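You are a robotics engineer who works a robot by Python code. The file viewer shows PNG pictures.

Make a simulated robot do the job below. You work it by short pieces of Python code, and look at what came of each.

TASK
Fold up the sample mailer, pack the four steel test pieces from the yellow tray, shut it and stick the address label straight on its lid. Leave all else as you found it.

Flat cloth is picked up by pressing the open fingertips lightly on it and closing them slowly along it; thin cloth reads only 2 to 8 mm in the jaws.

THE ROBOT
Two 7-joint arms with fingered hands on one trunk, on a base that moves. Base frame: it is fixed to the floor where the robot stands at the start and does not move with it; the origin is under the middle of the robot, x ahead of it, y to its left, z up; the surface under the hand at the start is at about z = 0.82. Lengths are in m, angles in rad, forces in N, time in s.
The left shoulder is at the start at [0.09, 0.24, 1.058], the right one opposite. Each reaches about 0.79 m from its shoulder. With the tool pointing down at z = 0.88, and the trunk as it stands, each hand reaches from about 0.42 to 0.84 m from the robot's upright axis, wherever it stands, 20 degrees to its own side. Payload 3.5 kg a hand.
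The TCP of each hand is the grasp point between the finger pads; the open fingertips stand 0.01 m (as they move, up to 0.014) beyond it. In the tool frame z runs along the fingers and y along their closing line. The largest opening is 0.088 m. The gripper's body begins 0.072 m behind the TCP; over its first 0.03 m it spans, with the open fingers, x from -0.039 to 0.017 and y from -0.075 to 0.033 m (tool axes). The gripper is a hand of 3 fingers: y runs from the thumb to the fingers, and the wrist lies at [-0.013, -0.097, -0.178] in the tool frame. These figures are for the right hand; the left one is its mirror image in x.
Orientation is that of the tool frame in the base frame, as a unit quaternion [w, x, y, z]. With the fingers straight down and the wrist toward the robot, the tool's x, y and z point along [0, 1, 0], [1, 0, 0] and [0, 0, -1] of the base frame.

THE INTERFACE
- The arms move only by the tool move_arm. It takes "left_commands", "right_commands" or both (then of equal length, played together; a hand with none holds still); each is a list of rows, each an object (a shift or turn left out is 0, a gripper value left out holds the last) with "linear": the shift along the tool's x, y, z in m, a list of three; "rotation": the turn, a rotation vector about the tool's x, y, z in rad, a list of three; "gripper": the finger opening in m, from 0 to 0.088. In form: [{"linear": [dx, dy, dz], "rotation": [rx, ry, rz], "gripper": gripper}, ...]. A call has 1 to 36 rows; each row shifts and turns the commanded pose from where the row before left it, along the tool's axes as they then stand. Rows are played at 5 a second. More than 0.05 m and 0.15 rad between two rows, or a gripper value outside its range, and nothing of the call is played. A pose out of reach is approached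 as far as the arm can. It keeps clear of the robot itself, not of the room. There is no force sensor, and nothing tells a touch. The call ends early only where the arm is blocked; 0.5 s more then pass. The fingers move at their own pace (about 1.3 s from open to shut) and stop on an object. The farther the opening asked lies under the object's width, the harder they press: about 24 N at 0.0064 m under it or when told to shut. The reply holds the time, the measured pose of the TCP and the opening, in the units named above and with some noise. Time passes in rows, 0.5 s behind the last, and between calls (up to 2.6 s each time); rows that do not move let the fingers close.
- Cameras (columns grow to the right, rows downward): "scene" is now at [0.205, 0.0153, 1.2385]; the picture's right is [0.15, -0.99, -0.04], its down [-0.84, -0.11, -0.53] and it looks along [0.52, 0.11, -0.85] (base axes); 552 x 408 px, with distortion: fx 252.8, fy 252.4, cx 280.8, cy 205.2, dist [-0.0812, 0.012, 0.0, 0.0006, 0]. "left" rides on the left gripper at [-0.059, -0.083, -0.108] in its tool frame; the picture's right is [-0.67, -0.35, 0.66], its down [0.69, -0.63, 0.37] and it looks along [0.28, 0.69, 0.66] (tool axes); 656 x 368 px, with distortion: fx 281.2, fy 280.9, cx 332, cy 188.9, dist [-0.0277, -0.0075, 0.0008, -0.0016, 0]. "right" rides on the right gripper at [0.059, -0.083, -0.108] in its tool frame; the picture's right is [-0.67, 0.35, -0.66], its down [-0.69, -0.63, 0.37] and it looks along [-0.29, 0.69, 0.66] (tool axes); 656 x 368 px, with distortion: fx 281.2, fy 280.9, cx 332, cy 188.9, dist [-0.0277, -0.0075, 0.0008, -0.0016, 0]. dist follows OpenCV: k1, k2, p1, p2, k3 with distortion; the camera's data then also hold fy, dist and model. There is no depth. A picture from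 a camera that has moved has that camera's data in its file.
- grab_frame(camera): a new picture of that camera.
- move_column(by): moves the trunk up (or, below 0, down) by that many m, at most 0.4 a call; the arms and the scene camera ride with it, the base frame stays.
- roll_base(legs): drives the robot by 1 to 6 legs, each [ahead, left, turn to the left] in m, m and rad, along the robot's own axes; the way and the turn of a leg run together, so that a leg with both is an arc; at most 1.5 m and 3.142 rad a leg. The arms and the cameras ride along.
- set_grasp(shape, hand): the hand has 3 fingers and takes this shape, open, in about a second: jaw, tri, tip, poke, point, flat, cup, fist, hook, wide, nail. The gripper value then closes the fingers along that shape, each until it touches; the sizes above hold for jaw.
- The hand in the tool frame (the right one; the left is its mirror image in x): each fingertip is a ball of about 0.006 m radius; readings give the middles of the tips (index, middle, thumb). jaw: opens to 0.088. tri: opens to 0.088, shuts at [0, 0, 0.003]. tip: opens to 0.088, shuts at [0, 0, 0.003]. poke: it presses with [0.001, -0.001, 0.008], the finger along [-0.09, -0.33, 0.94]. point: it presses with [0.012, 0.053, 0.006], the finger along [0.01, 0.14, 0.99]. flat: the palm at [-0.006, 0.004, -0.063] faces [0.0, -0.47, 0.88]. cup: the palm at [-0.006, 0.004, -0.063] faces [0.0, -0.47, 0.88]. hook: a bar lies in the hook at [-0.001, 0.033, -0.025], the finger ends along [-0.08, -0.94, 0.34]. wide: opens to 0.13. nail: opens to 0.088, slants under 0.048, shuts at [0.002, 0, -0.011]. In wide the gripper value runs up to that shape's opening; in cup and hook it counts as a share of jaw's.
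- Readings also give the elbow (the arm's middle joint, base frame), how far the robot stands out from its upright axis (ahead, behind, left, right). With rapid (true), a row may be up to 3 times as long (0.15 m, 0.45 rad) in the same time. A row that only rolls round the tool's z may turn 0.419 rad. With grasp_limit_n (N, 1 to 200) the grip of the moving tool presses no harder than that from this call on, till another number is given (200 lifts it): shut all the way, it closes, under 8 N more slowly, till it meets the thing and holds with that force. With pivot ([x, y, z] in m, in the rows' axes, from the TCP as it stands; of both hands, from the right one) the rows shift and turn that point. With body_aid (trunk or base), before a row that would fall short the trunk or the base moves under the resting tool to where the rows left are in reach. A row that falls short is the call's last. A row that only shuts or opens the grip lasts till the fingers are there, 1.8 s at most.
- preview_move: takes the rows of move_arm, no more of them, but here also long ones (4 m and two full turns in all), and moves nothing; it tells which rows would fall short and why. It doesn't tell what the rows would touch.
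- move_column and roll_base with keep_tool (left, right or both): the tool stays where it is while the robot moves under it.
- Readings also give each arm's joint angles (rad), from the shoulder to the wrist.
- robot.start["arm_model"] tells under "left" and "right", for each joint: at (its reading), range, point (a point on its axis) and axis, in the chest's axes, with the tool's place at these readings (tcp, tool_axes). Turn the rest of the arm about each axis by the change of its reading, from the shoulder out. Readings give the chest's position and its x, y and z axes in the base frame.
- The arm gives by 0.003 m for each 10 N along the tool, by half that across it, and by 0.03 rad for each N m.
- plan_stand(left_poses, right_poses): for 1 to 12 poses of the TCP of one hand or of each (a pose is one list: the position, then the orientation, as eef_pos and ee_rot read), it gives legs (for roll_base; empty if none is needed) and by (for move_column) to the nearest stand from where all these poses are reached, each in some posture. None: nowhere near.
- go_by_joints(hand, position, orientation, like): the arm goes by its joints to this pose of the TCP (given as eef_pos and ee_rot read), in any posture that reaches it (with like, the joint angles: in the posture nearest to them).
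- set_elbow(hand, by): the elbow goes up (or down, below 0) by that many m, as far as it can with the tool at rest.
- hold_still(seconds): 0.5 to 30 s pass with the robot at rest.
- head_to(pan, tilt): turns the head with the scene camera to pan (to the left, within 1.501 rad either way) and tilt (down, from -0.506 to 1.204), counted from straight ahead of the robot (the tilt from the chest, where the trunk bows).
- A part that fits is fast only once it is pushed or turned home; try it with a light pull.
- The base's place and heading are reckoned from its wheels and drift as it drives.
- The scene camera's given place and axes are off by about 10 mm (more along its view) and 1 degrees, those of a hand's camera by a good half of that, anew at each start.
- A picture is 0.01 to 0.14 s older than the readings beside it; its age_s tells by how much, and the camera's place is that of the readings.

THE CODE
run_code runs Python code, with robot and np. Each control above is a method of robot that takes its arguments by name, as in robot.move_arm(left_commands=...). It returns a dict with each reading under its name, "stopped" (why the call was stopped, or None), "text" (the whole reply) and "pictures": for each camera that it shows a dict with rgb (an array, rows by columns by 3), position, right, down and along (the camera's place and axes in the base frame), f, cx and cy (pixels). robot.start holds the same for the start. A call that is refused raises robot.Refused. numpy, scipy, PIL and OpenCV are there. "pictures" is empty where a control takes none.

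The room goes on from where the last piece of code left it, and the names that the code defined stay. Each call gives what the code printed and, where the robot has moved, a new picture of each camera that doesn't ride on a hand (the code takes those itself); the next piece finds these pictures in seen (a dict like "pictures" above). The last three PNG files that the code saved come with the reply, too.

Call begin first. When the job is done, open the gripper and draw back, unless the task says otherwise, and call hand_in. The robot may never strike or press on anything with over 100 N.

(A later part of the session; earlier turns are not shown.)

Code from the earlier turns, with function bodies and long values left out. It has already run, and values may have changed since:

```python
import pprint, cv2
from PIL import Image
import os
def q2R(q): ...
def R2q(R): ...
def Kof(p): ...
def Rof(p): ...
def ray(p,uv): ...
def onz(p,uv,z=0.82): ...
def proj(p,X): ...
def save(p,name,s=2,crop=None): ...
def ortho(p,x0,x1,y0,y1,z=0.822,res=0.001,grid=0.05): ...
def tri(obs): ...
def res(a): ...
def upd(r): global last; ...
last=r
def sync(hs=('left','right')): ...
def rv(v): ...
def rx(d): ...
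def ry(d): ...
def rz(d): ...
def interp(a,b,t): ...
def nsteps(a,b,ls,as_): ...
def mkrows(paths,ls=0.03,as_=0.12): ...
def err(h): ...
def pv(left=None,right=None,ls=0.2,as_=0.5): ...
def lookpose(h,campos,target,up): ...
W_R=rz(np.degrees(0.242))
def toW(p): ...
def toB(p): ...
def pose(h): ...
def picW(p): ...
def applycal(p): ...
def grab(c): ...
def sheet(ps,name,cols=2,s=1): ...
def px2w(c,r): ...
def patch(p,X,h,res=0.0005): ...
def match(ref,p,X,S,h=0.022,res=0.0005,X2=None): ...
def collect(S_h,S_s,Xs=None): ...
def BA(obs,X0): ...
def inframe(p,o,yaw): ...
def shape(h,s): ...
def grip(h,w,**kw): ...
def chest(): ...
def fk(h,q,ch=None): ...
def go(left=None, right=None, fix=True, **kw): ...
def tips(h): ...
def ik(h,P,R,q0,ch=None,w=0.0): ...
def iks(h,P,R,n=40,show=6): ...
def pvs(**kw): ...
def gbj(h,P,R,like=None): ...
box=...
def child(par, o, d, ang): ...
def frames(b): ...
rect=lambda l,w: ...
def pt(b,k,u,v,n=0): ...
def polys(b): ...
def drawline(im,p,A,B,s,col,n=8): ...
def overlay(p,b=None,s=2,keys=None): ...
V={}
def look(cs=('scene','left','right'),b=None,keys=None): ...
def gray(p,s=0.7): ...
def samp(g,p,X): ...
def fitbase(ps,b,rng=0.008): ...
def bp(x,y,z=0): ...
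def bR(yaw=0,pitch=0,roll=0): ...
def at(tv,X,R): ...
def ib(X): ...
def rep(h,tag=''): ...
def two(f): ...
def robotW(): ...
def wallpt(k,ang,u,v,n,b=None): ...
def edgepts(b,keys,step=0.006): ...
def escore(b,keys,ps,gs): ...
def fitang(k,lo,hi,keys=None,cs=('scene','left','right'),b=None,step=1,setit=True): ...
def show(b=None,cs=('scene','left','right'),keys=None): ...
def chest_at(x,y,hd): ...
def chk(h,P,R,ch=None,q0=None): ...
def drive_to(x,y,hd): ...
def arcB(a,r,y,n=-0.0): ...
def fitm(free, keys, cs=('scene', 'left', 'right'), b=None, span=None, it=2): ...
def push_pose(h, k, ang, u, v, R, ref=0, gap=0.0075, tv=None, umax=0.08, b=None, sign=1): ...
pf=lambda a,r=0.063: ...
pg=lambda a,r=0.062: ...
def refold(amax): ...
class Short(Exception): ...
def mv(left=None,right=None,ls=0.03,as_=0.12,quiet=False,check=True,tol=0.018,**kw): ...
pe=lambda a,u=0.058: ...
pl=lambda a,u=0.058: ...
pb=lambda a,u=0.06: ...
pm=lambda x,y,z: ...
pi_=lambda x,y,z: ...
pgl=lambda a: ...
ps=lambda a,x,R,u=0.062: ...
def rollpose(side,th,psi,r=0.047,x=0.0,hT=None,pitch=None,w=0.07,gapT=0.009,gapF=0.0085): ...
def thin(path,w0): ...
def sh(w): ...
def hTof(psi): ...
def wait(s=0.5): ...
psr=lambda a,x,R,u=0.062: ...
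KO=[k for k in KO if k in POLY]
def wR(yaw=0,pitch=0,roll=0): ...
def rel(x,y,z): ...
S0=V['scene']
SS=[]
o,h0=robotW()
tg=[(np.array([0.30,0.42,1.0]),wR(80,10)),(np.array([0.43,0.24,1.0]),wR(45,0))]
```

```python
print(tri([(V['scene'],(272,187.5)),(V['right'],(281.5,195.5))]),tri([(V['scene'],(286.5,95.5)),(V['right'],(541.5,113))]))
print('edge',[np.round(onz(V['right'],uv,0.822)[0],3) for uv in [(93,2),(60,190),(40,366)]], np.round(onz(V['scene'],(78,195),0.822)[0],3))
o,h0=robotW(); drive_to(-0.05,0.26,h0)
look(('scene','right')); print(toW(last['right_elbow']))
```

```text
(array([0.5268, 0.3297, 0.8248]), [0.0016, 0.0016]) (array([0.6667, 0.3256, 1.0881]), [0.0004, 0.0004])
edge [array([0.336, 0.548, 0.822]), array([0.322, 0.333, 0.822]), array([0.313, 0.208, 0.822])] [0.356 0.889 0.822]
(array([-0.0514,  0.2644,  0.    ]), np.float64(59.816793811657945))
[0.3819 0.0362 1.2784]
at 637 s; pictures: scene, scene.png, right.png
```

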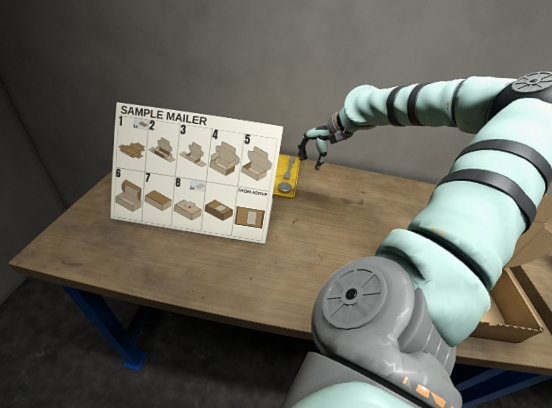

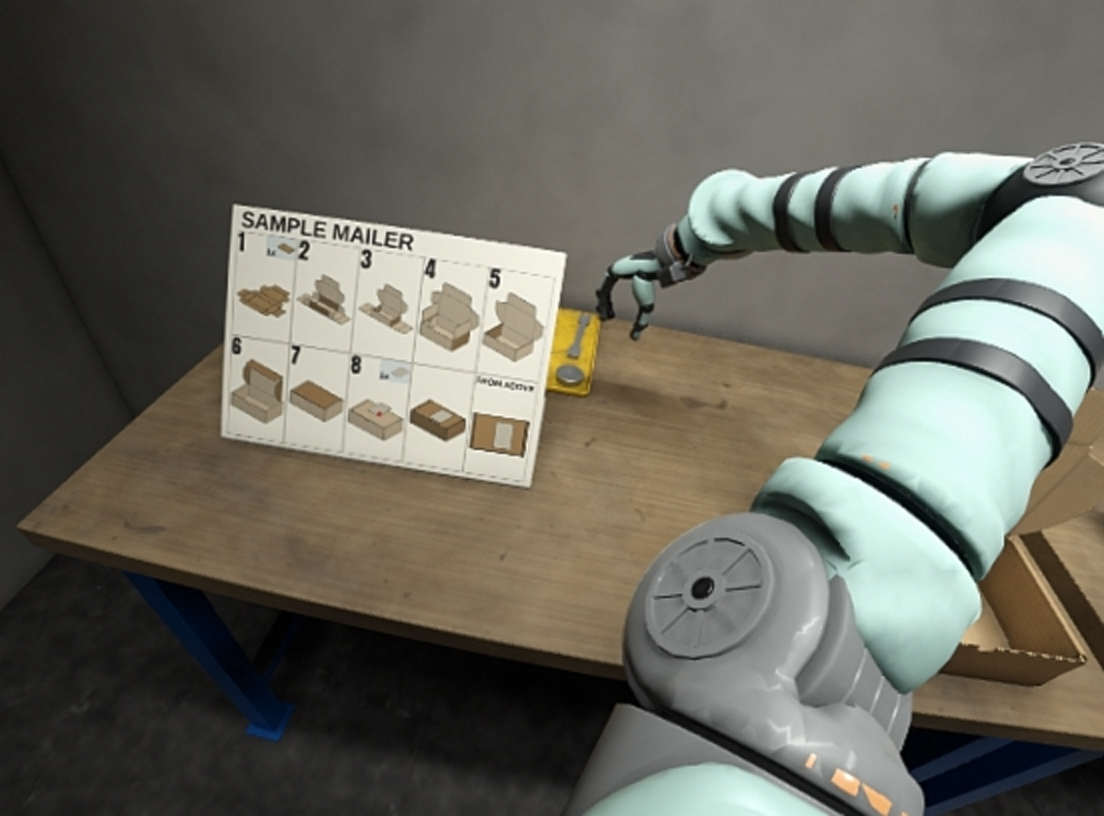

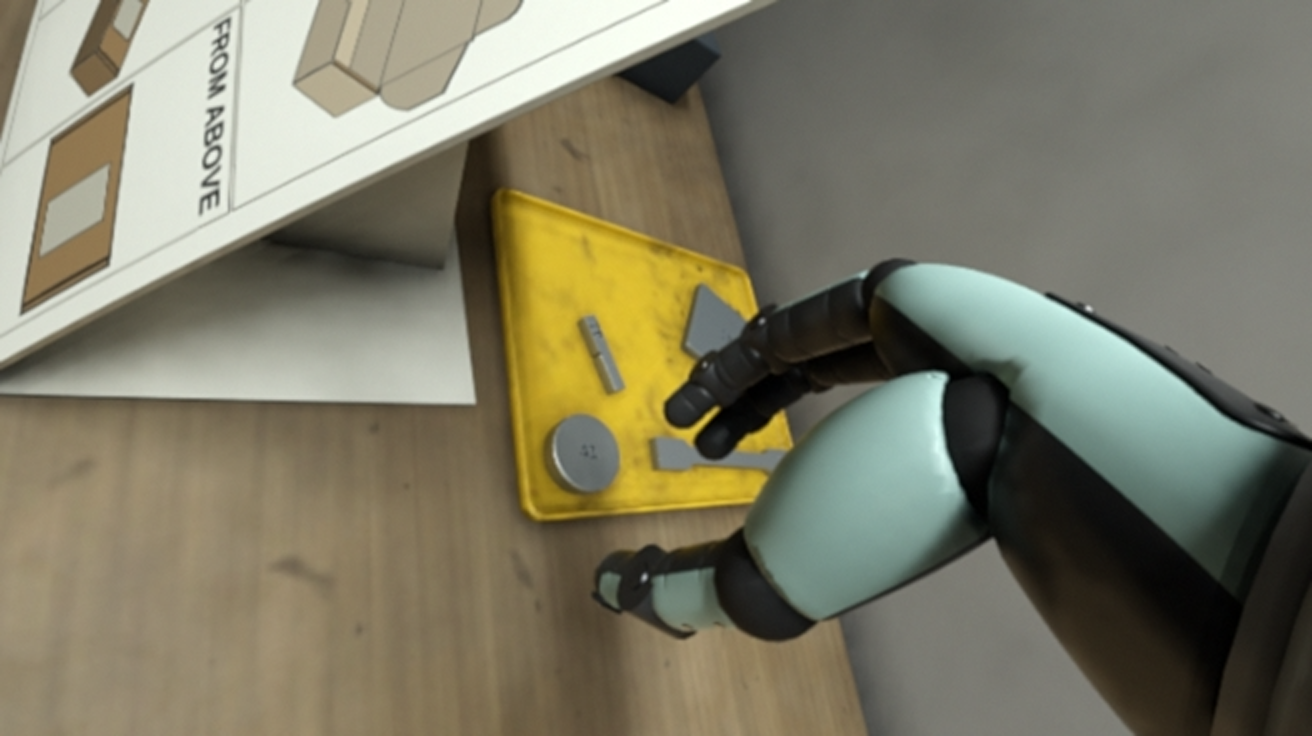

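```python
o,h0=robotW(); drive_to(0.09,0.228,h0)
print(pose('right')[0],toW(last['right_elbow']))
T1=grab('right')
go(right=(np.array([0.84,0.20,0.97]),wR(70,-5))); print(last['right_joint angles'],toW(last['right_elbow']))
T2=grab('right'); save(T1,'a.png'); save(T2,'b.png')
Image.fromarray(ortho(T2,0.70,1.03,0.2,0.53,z=0.832,res=0.0004,grid=0.05)).save('c.png')
```

```text
(array([0.0936, 0.2276, 0.    ]), np.float64(59.58761069360562))
[0.8263 0.2026 0.9987] [ 0.5259 -0.0004  1.2816]
right at [0.8385 0.1994 0.9697] err mm [-1.5 -0.6 -0.3] deg [-0.4 -0.   0.1] grip 0.0373
[1.323, 2.138, -1.649, 1.393, 2.801, -1.038, -0.677] [0.5617 0.0107 1.2314]
at 641 s; pictures: scene, a.png, b.png, c.png
```

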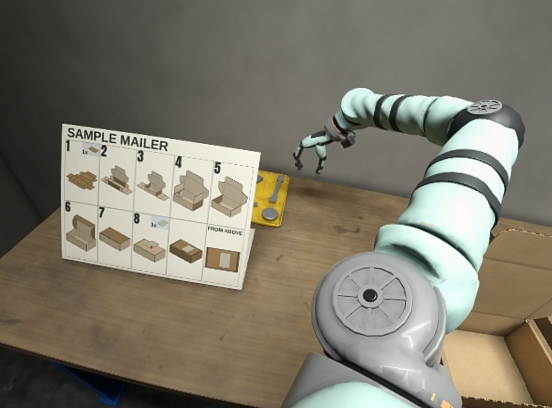

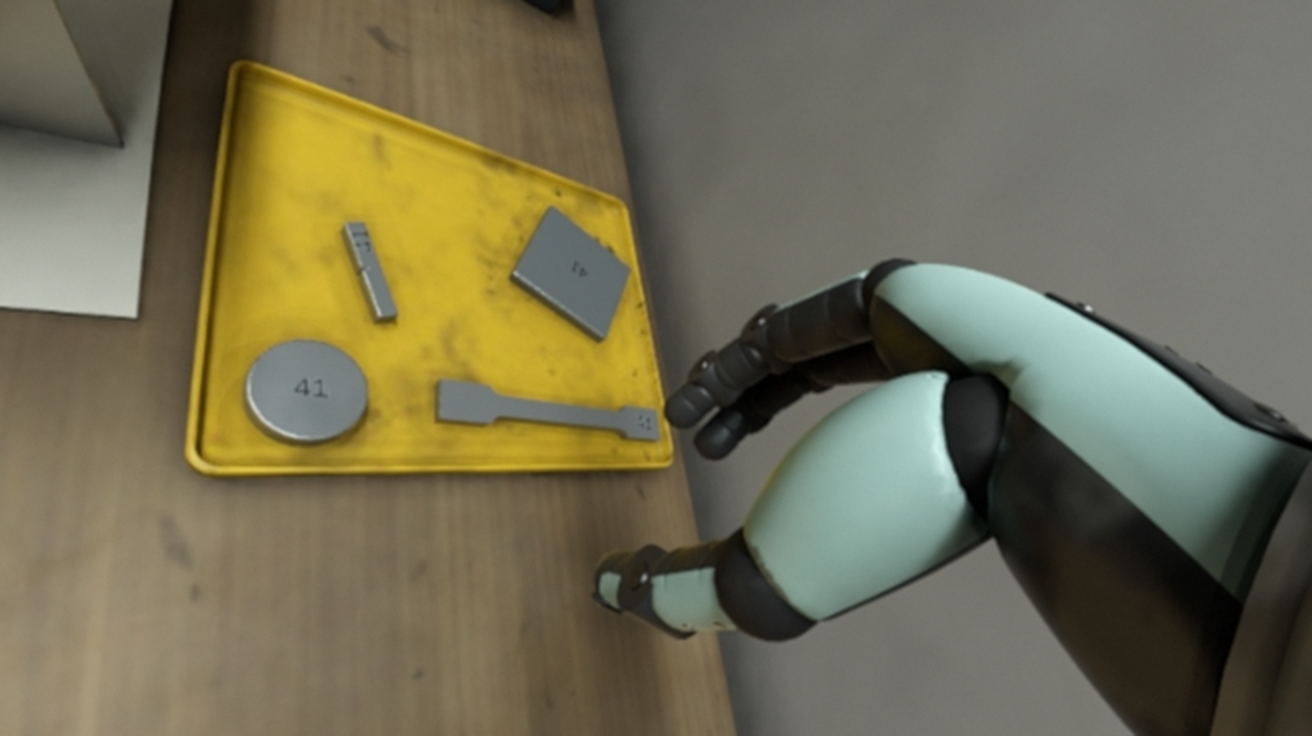

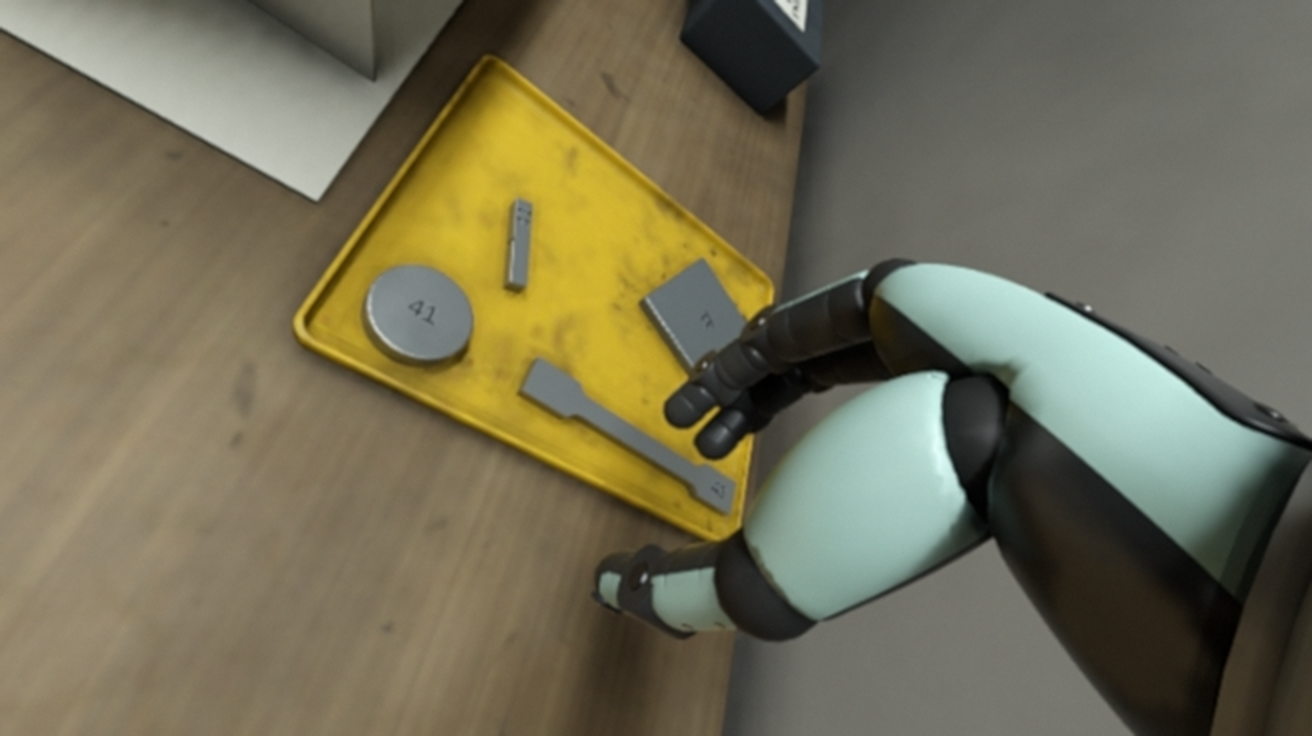

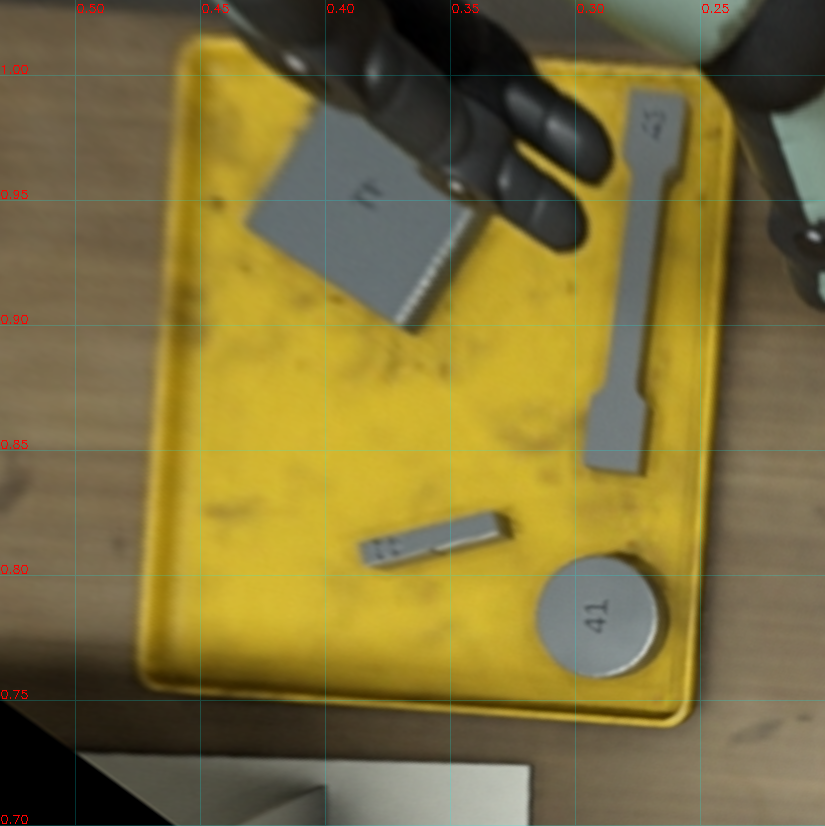

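```python
go(right=(np.array([0.88,0.23,0.91]),wR(62,0))); print(last['right_joint angles'],toW(last['right_elbow']))
T3=grab('right'); save(T3,'a.png')
go(right=(np.array([0.74,0.20,0.93]),wR(40,-10))); print(last['right_joint angles'],toW(last['right_elbow']))
T4=grab('right'); save(T4,'b.png')
def sweep(ps,x0,x1,y0,y1,zs,res=0.0005):
    out=[]
    for z in zs:
        ims=[cv2.GaussianBlur(ortho(p,x0,x1,y0,y1,z=z,res=res,grid=0).astype(np.float32).mean(2),(0,0),1) for p in ps]
        ims=[i-cv2.GaussianBlur(i,(0,0),8) for i in ims]; ims=[(i-i.mean())/i.std() for i in ims]
        out.append(np.mean([np.mean(ims[a]*ims[b]) for a in range(len(ims)) for b in range(a)]))
    k=int(np.argmax(out)); return round(zs[k],4),round(out[k],2)
zs=np.arange(0.815,0.85,0.0005)
print('disc text',sweep([T1,T2,T3,T4],0.770,0.797,0.278,0.304,zs))
print('charpy',sweep([T1,T2,T3,T4],0.80,0.82,0.364,0.39,zs))
print('floor',sweep([T1,T2,T3,T4],0.84,0.89,0.305,0.44,zs), sweep([T1,T2,T3,T4],0.78,0.88,0.395,0.455,zs))
print('bone',sweep([T1,T2,T3],0.835,0.9,0.268,0.305,zs))
print('plate',sweep([T1,T2,T3],0.92,0.96,0.39,0.44,zs))
```

```text
right at [0.8798 0.2294 0.9106] err mm [-0.2 -0.6  0.6] deg [-0.1  0.1 -0. ] grip 0.0373
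[1.955, 1.97, -2.414, 1.241, 2.875, -0.768, -0.813] [0.5971 0.0415 1.2025]
right at [0.7392 0.1988 0.9288] err mm [-0.8 -1.2 -1.2] deg [ 0.1  0.4 -0.2] grip 0.0373
[1.527, 2.386, -1.812, 2.021, 1.878, -0.826, 0.51] [ 0.5143 -0.0457  1.2291]
disc text (np.float64(0.8375), np.float32(0.79))
charpy (np.float64(0.833), np.float32(0.61))
floor (np.float64(0.823), np.float32(0.81)) (np.float64(0.824), np.float32(0.81))
bone (np.float64(0.828), np.float32(0.94))
plate (np.float64(0.828), np.float32(0.78))
at 645 s; pictures: scene, a.png, b.png
```

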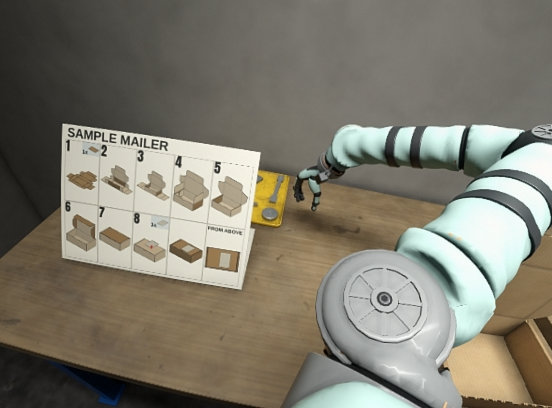

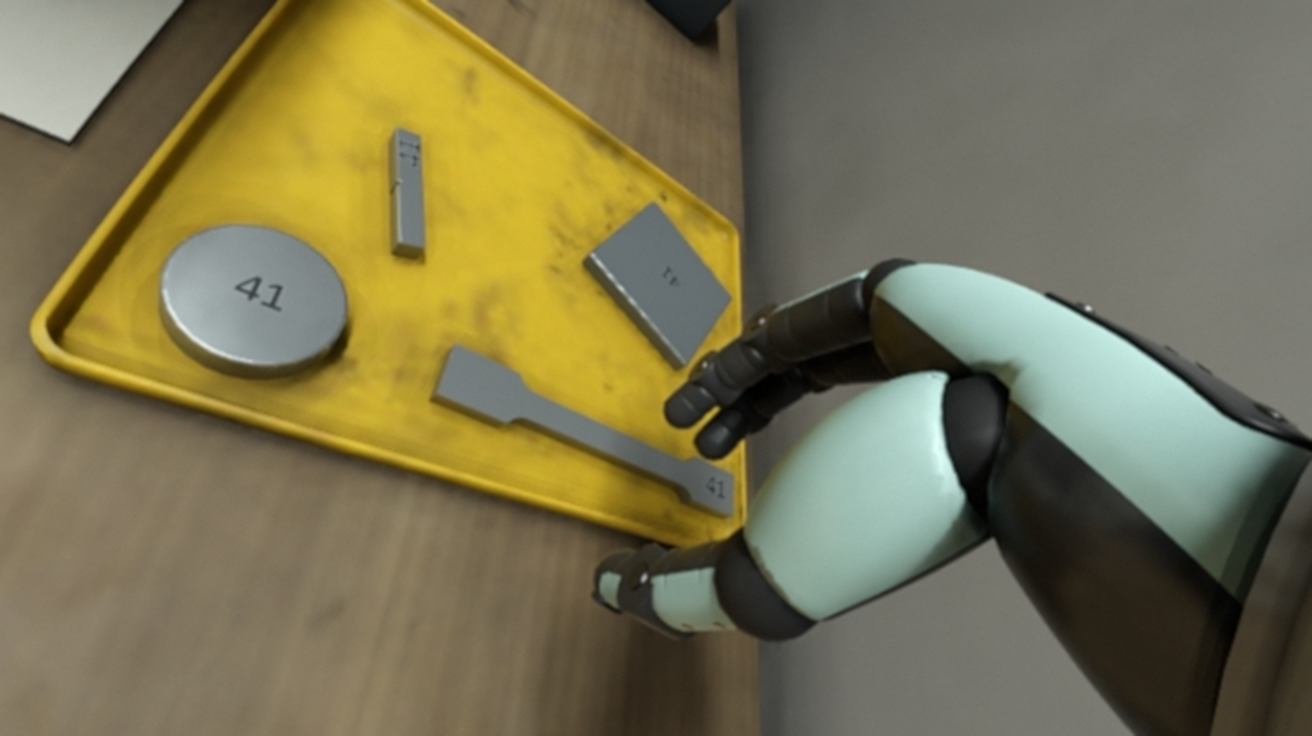

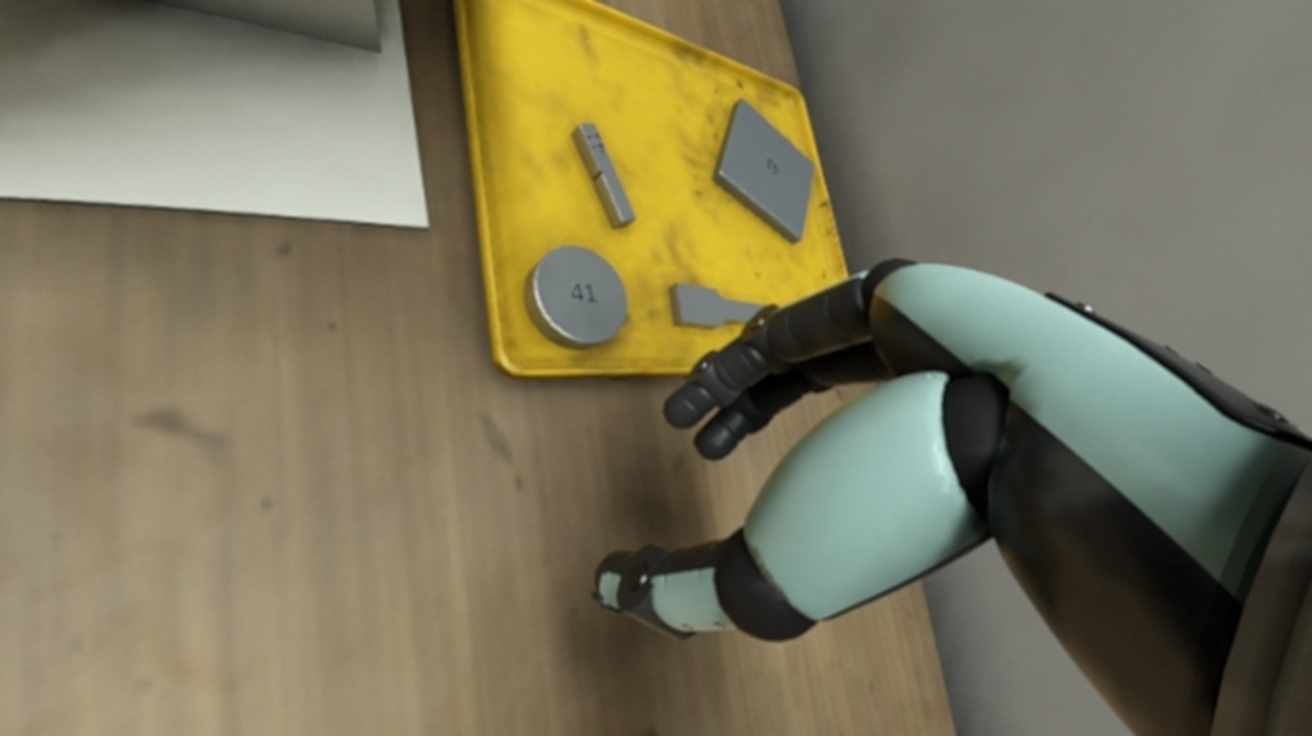

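```python
def blob(p,x0,x1,y0,y1,z,res=0.0004):
    im=ortho(p,x0,x1,y0,y1,z=z,res=res,grid=0).astype(np.float32)
    m=((im[...,2]>0.75*im[...,0])&(im.mean(2)>75)).astype(np.uint8)
    m=cv2.morphologyEx(m,cv2.MORPH_CLOSE,np.ones((9,9),np.uint8)); m=cv2.morphologyEx(m,cv2.MORPH_OPEN,np.ones((5,5),np.uint8))
    cs,_=cv2.findContours(m,cv2.RETR_EXTERNAL,cv2.CHAIN_APPROX_NONE); c=max(cs,key=cv2.contourArea)[:,0,:]
    XY=np.c_[x1-c[:,1]*res,y1-c[:,0]*res].astype(np.float32)
    (cx,cy),(w,h),a=cv2.minAreaRect(XY*1000)
    if h>w: w,h,a=h,w,a+90
    return np.round([cx,cy,w,h,(a+90)%180-90],1)
for n,args in dict(disc=(0.75,0.82,0.25,0.325,0.8385),charpy=(0.79,0.84,0.32,0.40,0.834),bone=(0.83,1.015,0.245,0.31,0.8285),plate=(0.89,1.015,0.32,0.45,0.832)).items():
    print(n,[blob(p,*args).tolist() for p in (T1,T3,T4)])
print('plate corners')
for o1,o3,o4 in [((276,103.5),(327.5,101),(370.5,49.5)),((315,133.5),(366,149),(407,82.5)),((300.5,167),(341.5,180.5),(398.5,118)),((257,136),(295,127),(360,86))]:
    X,r=tri([(T1,o1),(T3,o3),(T4,o4)]); print(np.round(X,4),r)
Image.fromarray(ortho(T3,0.73,1.03,0.22,0.48,z=0.832,res=0.0003,grid=0.02)).save('c.png')
print('wall/back edge',[np.round(onz(T3,uv,0.822)[0],3) for uv in [(368,30),(380,360)]])
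```

```text
disc [[782.2, 288.6, 46.7, 46.7, 45.0], [783.2, 288.2, 46.4, 46.4, 0.0], [781.0, 287.0, 46.0, 45.6, 0.0]]
charpy [[814.1, 357.5, 54.8, 10.0, -76.6], [814.3, 357.4, 54.5, 9.7, -76.6], [814.0, 355.5, 53.7, 9.8, -76.6]]
bone [[919.9, 277.9, 153.3, 22.4, -7.6], [920.0, 278.8, 154.1, 22.5, -7.4], [876.9, 282.5, 64.1, 22.0, -7.0]]
plate [[951.1, 381.4, 77.1, 74.5, 57.0], [950.9, 381.1, 76.7, 74.5, 57.1], [949.8, 378.5, 76.6, 74.8, 56.7]]
plate corners
[0.9398 0.4291 0.834 ] [0.0004, 0.0009, 0.0014]
[1.0012 0.39   0.8344] [0.0016, 0.0004, 0.0019]
[0.9606 0.3318 0.8321] [0.0011, 0.0007, 0.0016]
[0.8993 0.3687 0.8342] [0.001, 0.0002, 0.0012]
wall/back edge [array([1.05 , 0.694, 0.822]), array([1.014, 0.167, 0.822])]
at 645 s; pictures: c.png
```

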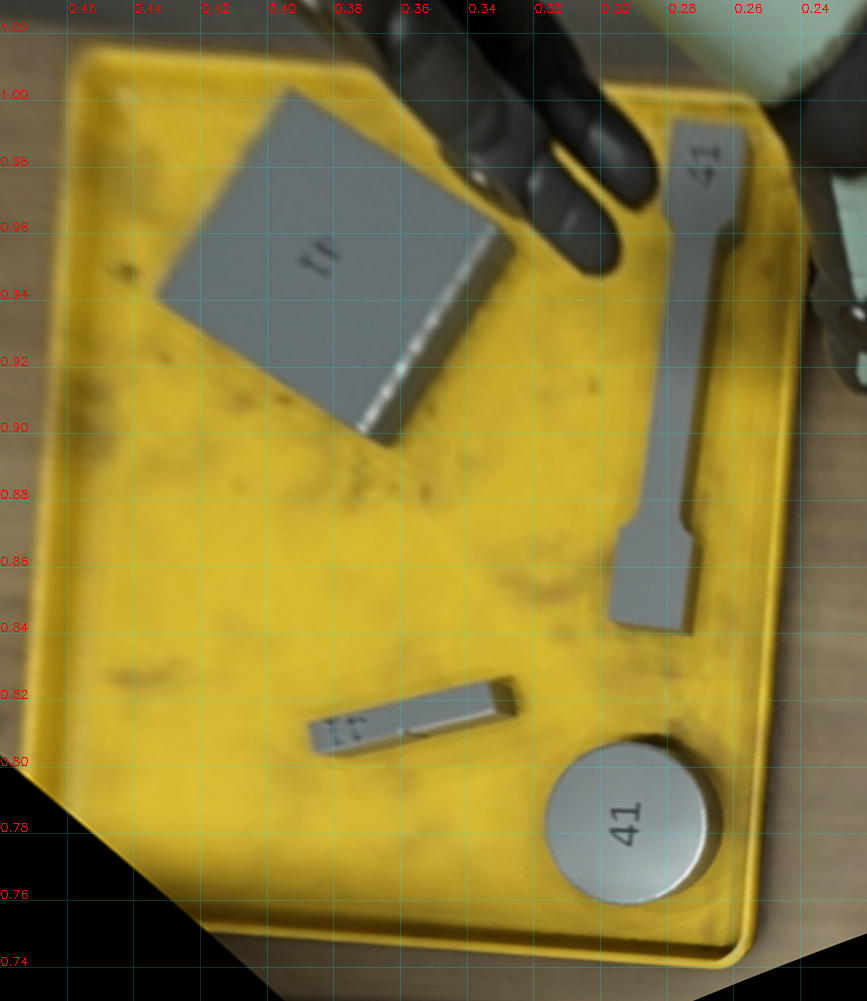

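```python
PC=dict(disc=(0.7825,0.288,0.8385),charpy=(0.8142,0.357,0.834),bone=(0.919,0.278,0.8285),plate=(0.950,0.380,0.834))
go(right=(np.array([0.87,0.22,0.96]),wR(55,0))); print(last['right_joint angles'],toW(last['right_elbow']))
upd(robot.move_column(by=-0.06,keep_tool='right')); sync(); print(chest()[0],pose('right')[0],pose('left')[0],last['right_joint angles'],toW(last['right_elbow']))
upd(robot.set_elbow(hand='right',by=-0.08)); sync(); print(last['right_joint angles'],toW(last['right_elbow']))
print(fk('right',last['right_joint angles'],chest())[2][[1,3,5]])
print('bone',pvs(right=[(np.array([0.919,0.278,0.9]),wR(82.5,0)),(np.array([0.919,0.278,0.83]),wR(82.5,0))]))
print('plate',pvs(right=[(np.array([0.95,0.38,0.9]),wR(57,0)),(np.array([0.95,0.38,0.83]),wR(57,0))]))
upd(robot.head_to(pan=-1.2,tilt=0.9)); look(('scene',))
```

```text
right at [0.8705 0.2203 0.9593] err mm [ 0.5  0.3 -0.7] deg [-0.4  0.  -0.3] grip 0.0373
[1.794, 2.122, -2.025, 1.395, 2.482, -0.843, -0.365] [0.5746 0.0042 1.2051]
[0.1197 0.2697 1.0545] [0.87   0.2212 0.9608] [0.1533 0.7234 0.94  ] [1.857, 2.264, -1.759, 1.421, 2.435, -1.124, -0.192] [0.5623 0.0056 1.1423]
[2.608, 2.368, -2.042, 1.398, 2.129, -1.515, 0.054] [0.5769 0.0104 1.054 ]
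[[0.3482 0.2051 1.0668]
 [0.5776 0.0082 1.0567]
 [0.8237 0.1316 1.1388]]
bone right hand would fall short: row 1, 2 (row 1: joint 3, 5 at its end (1 is at the shoulder); short by 0.027 m and 0.14 rad; another posture of the arm reaches the last pose; with body_aid the robot looks for a place from which the rows are in reach)
plate every row is in reach
at 652 s; pictures: scene, scene.png
```

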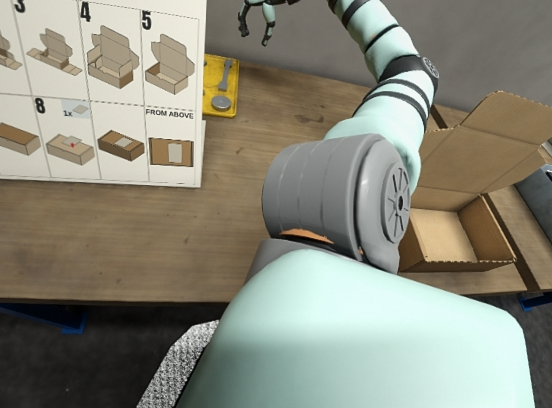

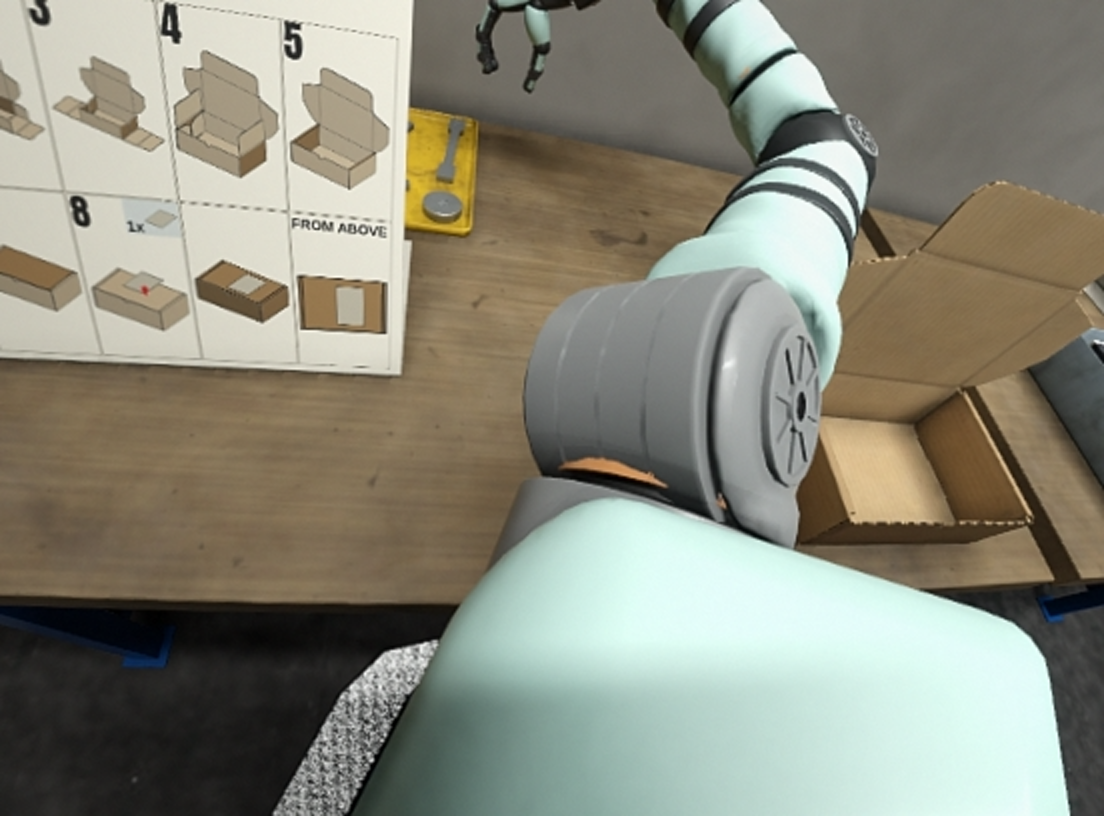

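```python
def fitbox(cs=('scene',),rng=0.05,keys=None):
    keys=keys or KO; ps=[V[c] for c in cs]
    gs=[gray(p,1.2) for p in ps]; best=(-1,)
    for dx in np.arange(-rng/2,rng/2+1e-6,0.004):
        for dy in np.arange(-rng,rng+1e-6,0.004):
            s=escore(dict(box,x=box['x']+dx,y=box['y']+dy),keys,ps,gs)
            if s>best[0]: best=(s,dx,dy)
    box['x']+=best[1]; box['y']+=best[2]
    fitm(['x','y','yaw'],keys,cs=cs,it=3)
box['y']=-0.19
fitbox(); fitm(['L','DL','T','B'],KO,cs=('scene',)); show(box,('scene',),keys=KO)
print('flap',np.round(polys(box)['DL'],3).tolist())
print('bone'); o=iks('right',[0.919,0.278,0.83],wR(82.5,0),n=60,show=10)
print('plate'); o=iks('right',[0.95,0.38,0.83],wR(57,0),n=60,show=6)
```

```text
{'x': 0.4139, 'y': -0.1659, 'yaw': -4.6432} 2019
{'L': -2.8, 'DL': 6.3, 'T': -1.4, 'B': 88.3} 2041
flap [[0.502, -0.065, 0.9], [0.502, -0.053, 0.902], [0.502, -0.035, 0.914], [0.504, -0.015, 0.94], [0.505, 0.0, 0.965], [0.51, 0.0, 1.019], [0.513, -0.066, 1.042]]
bone
  m 0.74 [ 1.07  1.72 -1.41  0.78 -0.64  1.28  1.37] elbow [0.65 0.12 1.08]
  m 0.73 [ 0.7   1.12  0.81  0.76  1.67 -2.1  -0.48] elbow [0.64 0.16 0.94]
  m 0.72 [ 0.53  1.6  -0.45  0.75 -1.18  1.4   1.5 ] elbow [0.64 0.11 1.04]
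  m 0.72 [ 0.53  1.28  0.45  0.75  2.02 -1.83 -0.55] elbow [0.64 0.13 0.97]
  m 0.71 [ 0.49  1.57 -0.3   0.75 -1.32  1.44  1.52] elbow [0.64 0.11 1.03]
  m 0.71 [ 0.45  1.46  0.01  0.75 -1.66  1.56  1.53] elbow [0.64 0.11 1.  ]
  m 0.71 [ 0.46  1.47 -0.01  0.74 -1.63  1.55  1.53] elbow [0.64 0.11 1.01]
  m 0.70 [ 1.38  1.71 -1.87  0.77 -0.46  1.26  1.29] elbow [0.65 0.14 1.09]
  m 0.61 [ 0.83  1.04  1.04  0.77  1.42 -2.25 -0.49] elbow [0.64 0.19 0.94]
  m 0.58 [ 0.54  1.27  0.45  0.75 -2.29  1.83  1.44] elbow [0.64 0.13 0.97]
plate
  m 0.79 [ 1.37  0.78  1.56  0.83  0.13 -1.79 -0.62] elbow [0.62 0.33 0.98]
  m 0.79 [ 1.07  0.85  1.04  0.82  0.79 -1.83 -0.3 ] elbow [0.63 0.27 0.94]
  m 0.79 [ 1.07  0.86  1.03  0.82  0.79 -1.83 -0.3 ] elbow [0.63 0.27 0.94]
  m 0.79 [ 1.    0.9   0.9   0.82  0.95 -1.8  -0.24] elbow [0.63 0.25 0.93]
  m 0.78 [ 0.97  0.92  0.83  0.82  1.02 -1.78 -0.21] elbow [0.63 0.25 0.93]
  m 0.78 [ 0.95  0.94  0.79  0.82  1.05 -1.77 -0.2 ] elbow [0.63 0.24 0.93]
at 652 s; pictures: scene.png
```

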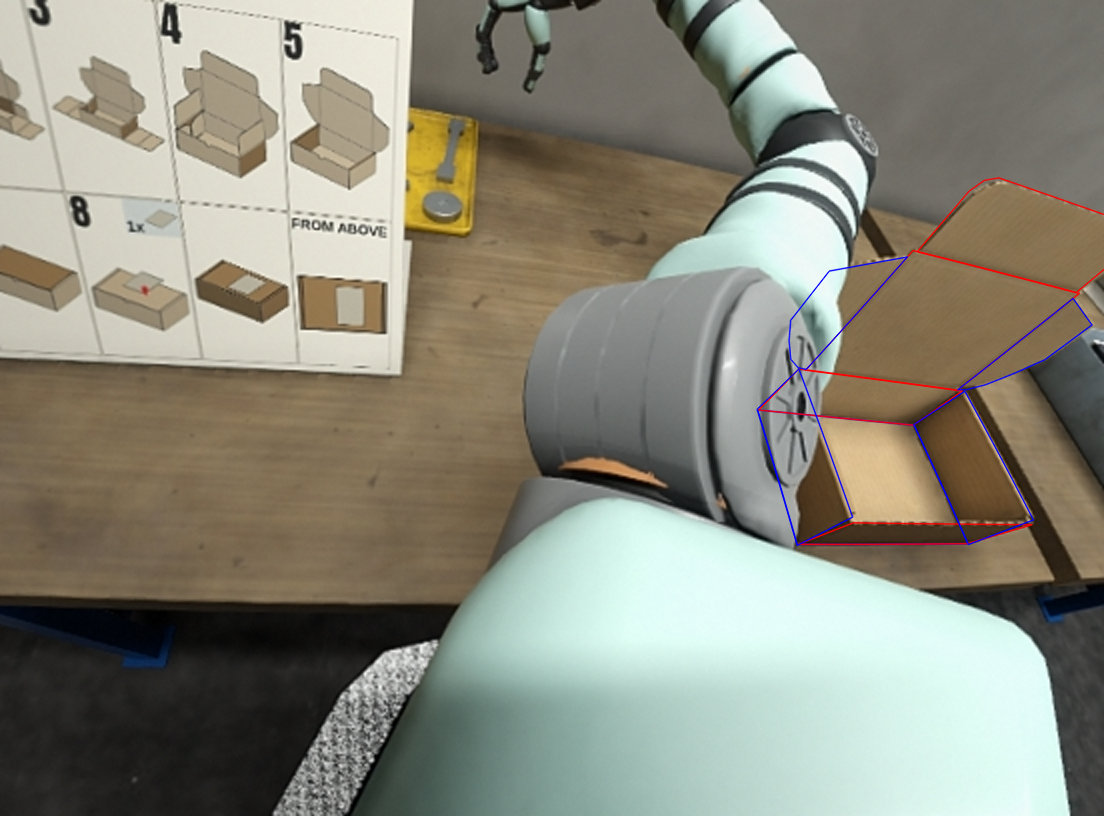

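```python
upd(robot.set_elbow(hand='right',by=0.12)); sync(); print(last['right_joint angles'],toW(last['right_elbow']))
assert toW(last['right_elbow'])[2]>1.14
o,h0=robotW(); STA=(o[0],o[1],h0); print(STA)
drive_to(o[0]-0.40,o[1],h0)
P=pose('right')[0].copy(); P2=np.array([0.919-0.40,0.215,0.93]); 
q,e,pts=ik('right',P2,wR(80,0),[0.53,1.28,0.45,0.75,2.02,-1.83,-0.55]); print(np.round(q,2),e,pts[3],P)
look(('scene',))
```

```text
[1.347, 2.271, -1.464, 1.417, 2.707, -0.998, -0.372] [0.5581 0.0217 1.1705]
(np.float64(0.09337761921308431), np.float64(0.2276562984634869), np.float64(59.58761069360562))
(array([-0.3108,  0.2203,  0.    ]), np.float64(59.243836016527126))
[ 0.53  1.48  0.5   0.66  2.2  -2.04 -0.43] 0.00011681442822180769 [0.239  0.1001 1.0281] [0.4659 0.2113 0.9599]
at 656 s; pictures: scene, scene.png
```

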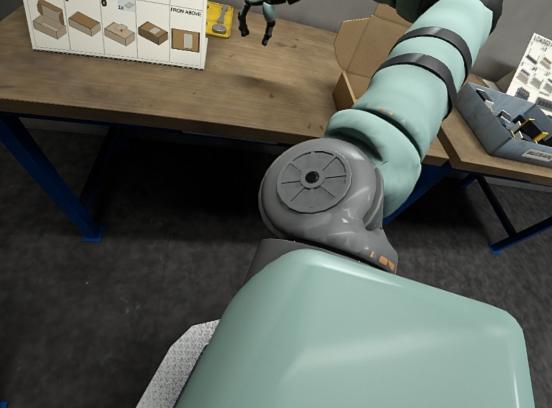

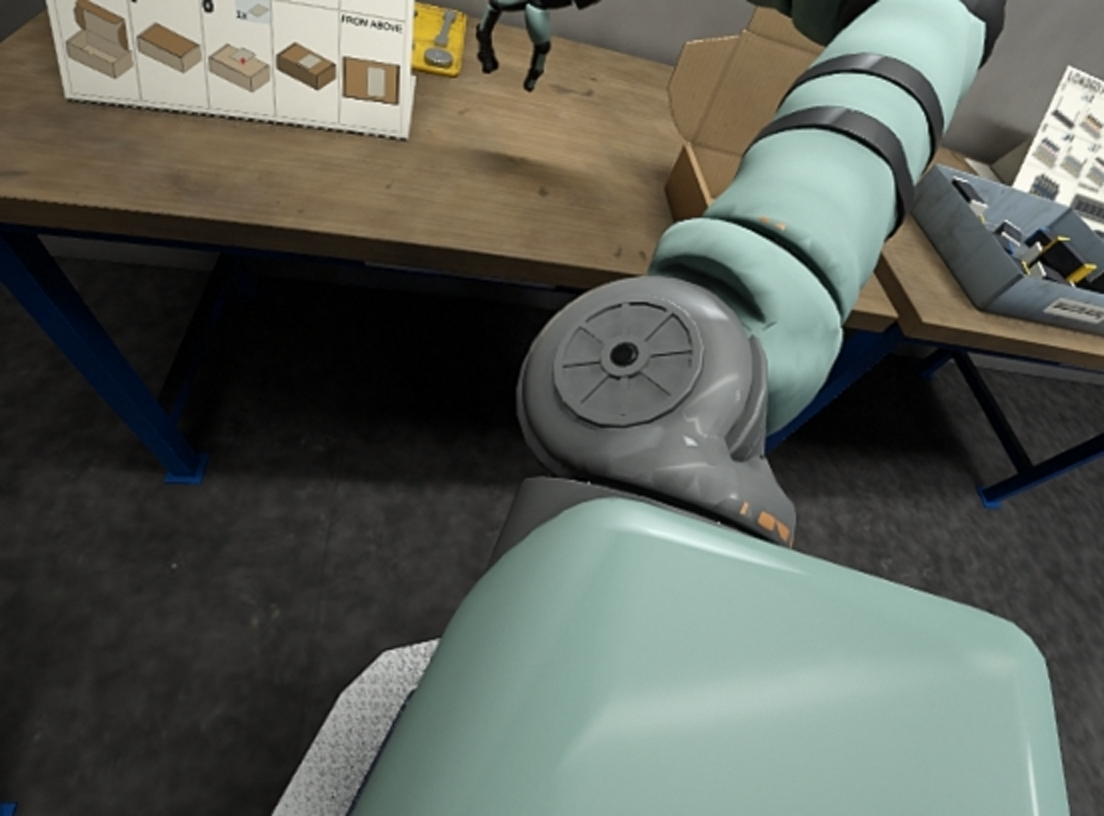

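```python
P2=np.array([0.505,0.205,0.95]); q,e,pts=ik('right',P2,wR(80,0),[0.53,1.4,0.45,0.75,2.1,-1.9,-0.5]); print(np.round(q,2),e,pts[3])
q0=np.array(last['right_joint angles']); tr=np.array([fk('right',q0+(q-q0)*t,chest())[0] for t in np.linspace(0,1,9)]); print(np.round(tr,3))
ok=(tr[:,1].max()<0.28 or tr[:,0].max()<0.45) and tr[:,1].min()>0.06 and tr[:,2].min()>0.88
print(ok)
if ok: gbj('right',P2,wR(80,0),like=q)
```

```text
[ 0.34  1.52  0.62  0.77  2.3  -2.06 -0.35] 1.539090878458248e-05 [0.2311 0.0774 1.0327]
[[0.466 0.208 0.962]
 [0.475 0.251 0.992]
 [0.479 0.287 1.013]
 [0.482 0.311 1.025]
 [0.485 0.322 1.029]
 [0.491 0.317 1.024]
 [0.498 0.295 1.009]
 [0.505 0.257 0.985]
 [0.505 0.205 0.95 ]]
False
at 656 s; pictures: none, as the robot has not moved
```

```python
gbj('right',P2,wR(80,0),like=q)
el=toW(last['right_elbow']); print(el)
shape('right','jaw'); grip('right',0.026)
print('bone',pvs(right=[(np.array([0.919-0.404,0.27,0.9]),wR(82.5,0)),(np.array([0.919-0.404,0.27,0.83]),wR(82.5,0))]))
go(right=(np.array([0.505,0.225,0.91]),wR(80,0))); print(last['right_joint angles'],toW(last['right_elbow']))
look(('scene','right'))
```

```text
right [0.5048 0.2047 0.949 ] [0.309, 1.518, 0.62, 0.775, 2.314, -2.042, -0.358] elbow [0.2261 0.0745 1.0369]
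[0.2261 0.0745 1.0369]
right at [0.5049 0.205  0.9487] err mm [ 0.2  0.3 -0.3] deg [0. 0. 0.] grip 0.0237
bone every row is in reach
right at [0.5051 0.2245 0.9102] err mm [ 0.1 -0.5  0.2] deg [ 0.4  0.3 -0.2] grip 0.0241
[0.323, 1.421, 0.621, 0.852, 2.217, -1.967, -0.372] [0.2267 0.0781 1.0038]
at 664 s; pictures: scene, scene.png, right.png
```

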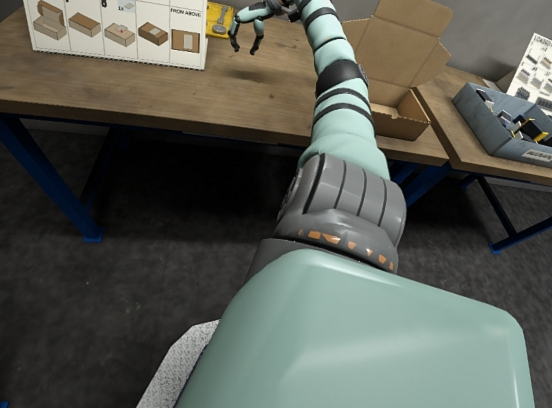

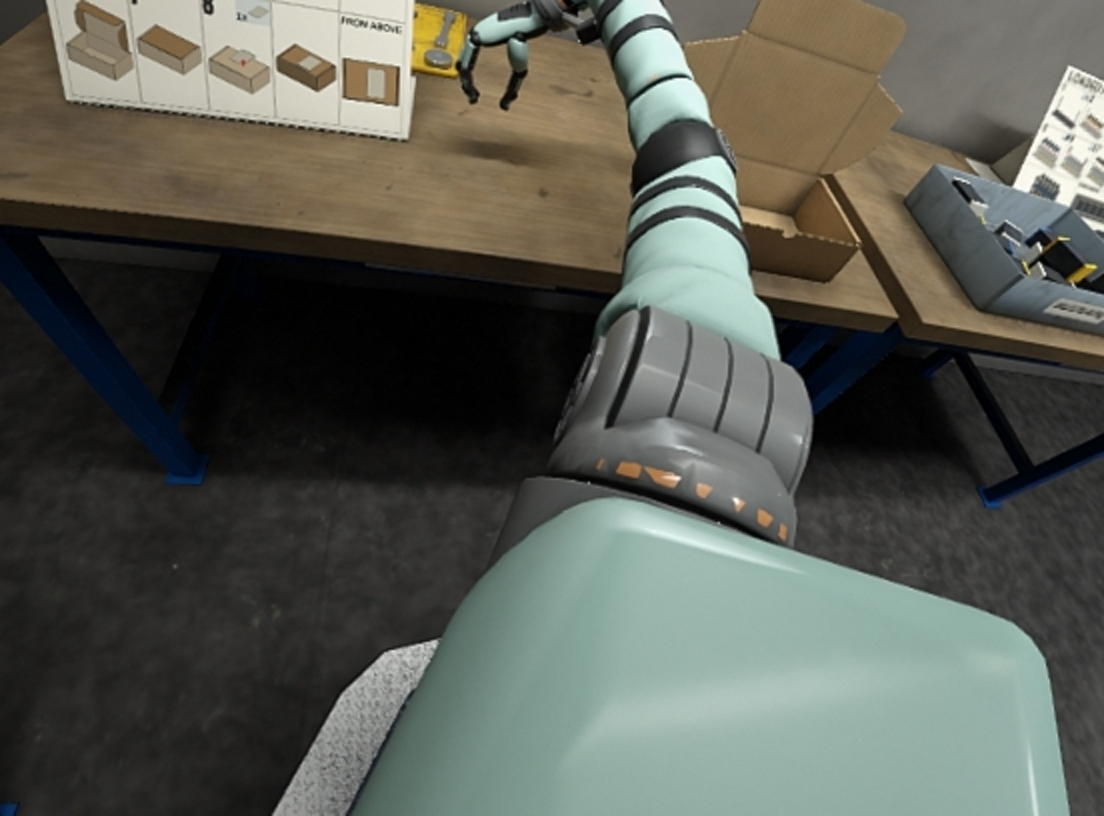

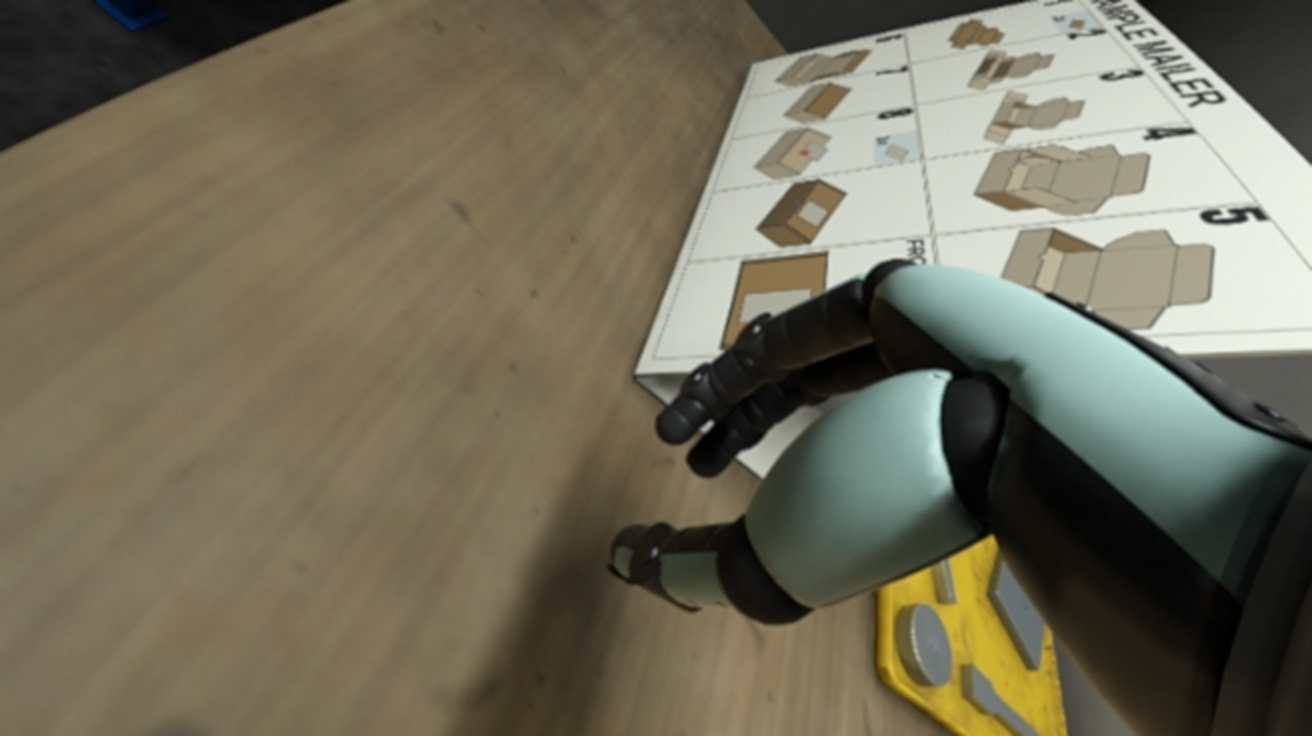

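```python
o,h0=robotW(); drive_to(o[0],0.245,h0); drive_to(-0.08,0.245,h0)
print(pose('right')[0],toW(last['right_elbow'])); look(('scene',),b=box,keys=KO); os.replace('scene.png','a.png')
drive_to(0.09,0.24,h0)
print(pose('right')[0],toW(last['right_elbow']))
go(right=(np.array([0.915,0.245,0.90]),wR(82,0))); print(last['right_joint angles'],toW(last['right_elbow']))
look(('scene','right'),b=None); Image.open('a.png').save('a.png')
print(blob(V['right'],0.83,1.015,0.235,0.32,0.8285),blob(V['right'],0.75,0.82,0.25,0.325,0.8385),blob(V['right'],0.79,0.84,0.32,0.40,0.834))
```

```text
(array([-0.3107,  0.2481,  0.    ]), np.float64(59.53031491409253))
(array([-0.0775,  0.2466,  0.    ]), np.float64(59.41572335506636))
[0.7373 0.2442 0.911 ] [0.4633 0.0975 1.0063]
(array([0.0943, 0.2327, 0.    ]), np.float64(59.3011317960402))
[0.9072 0.2359 0.9104] [0.6294 0.0909 1.0078]
right at [0.9149 0.244  0.9008] err mm [-0.1 -1.   0.8] deg [-0.1  0.  -0.1] grip 0.0241
[0.461, 1.396, 0.508, 0.749, 2.161, -1.969, -0.468] [0.6369 0.1077 1.0114]
[899.3 275.  113.2  22.6  -7.1] [784.6 281.6  46.   46.  -90. ] [815.5 350.5  54.4  10.  -76.7]
at 672 s; pictures: scene, scene.png, right.png, a.png
```

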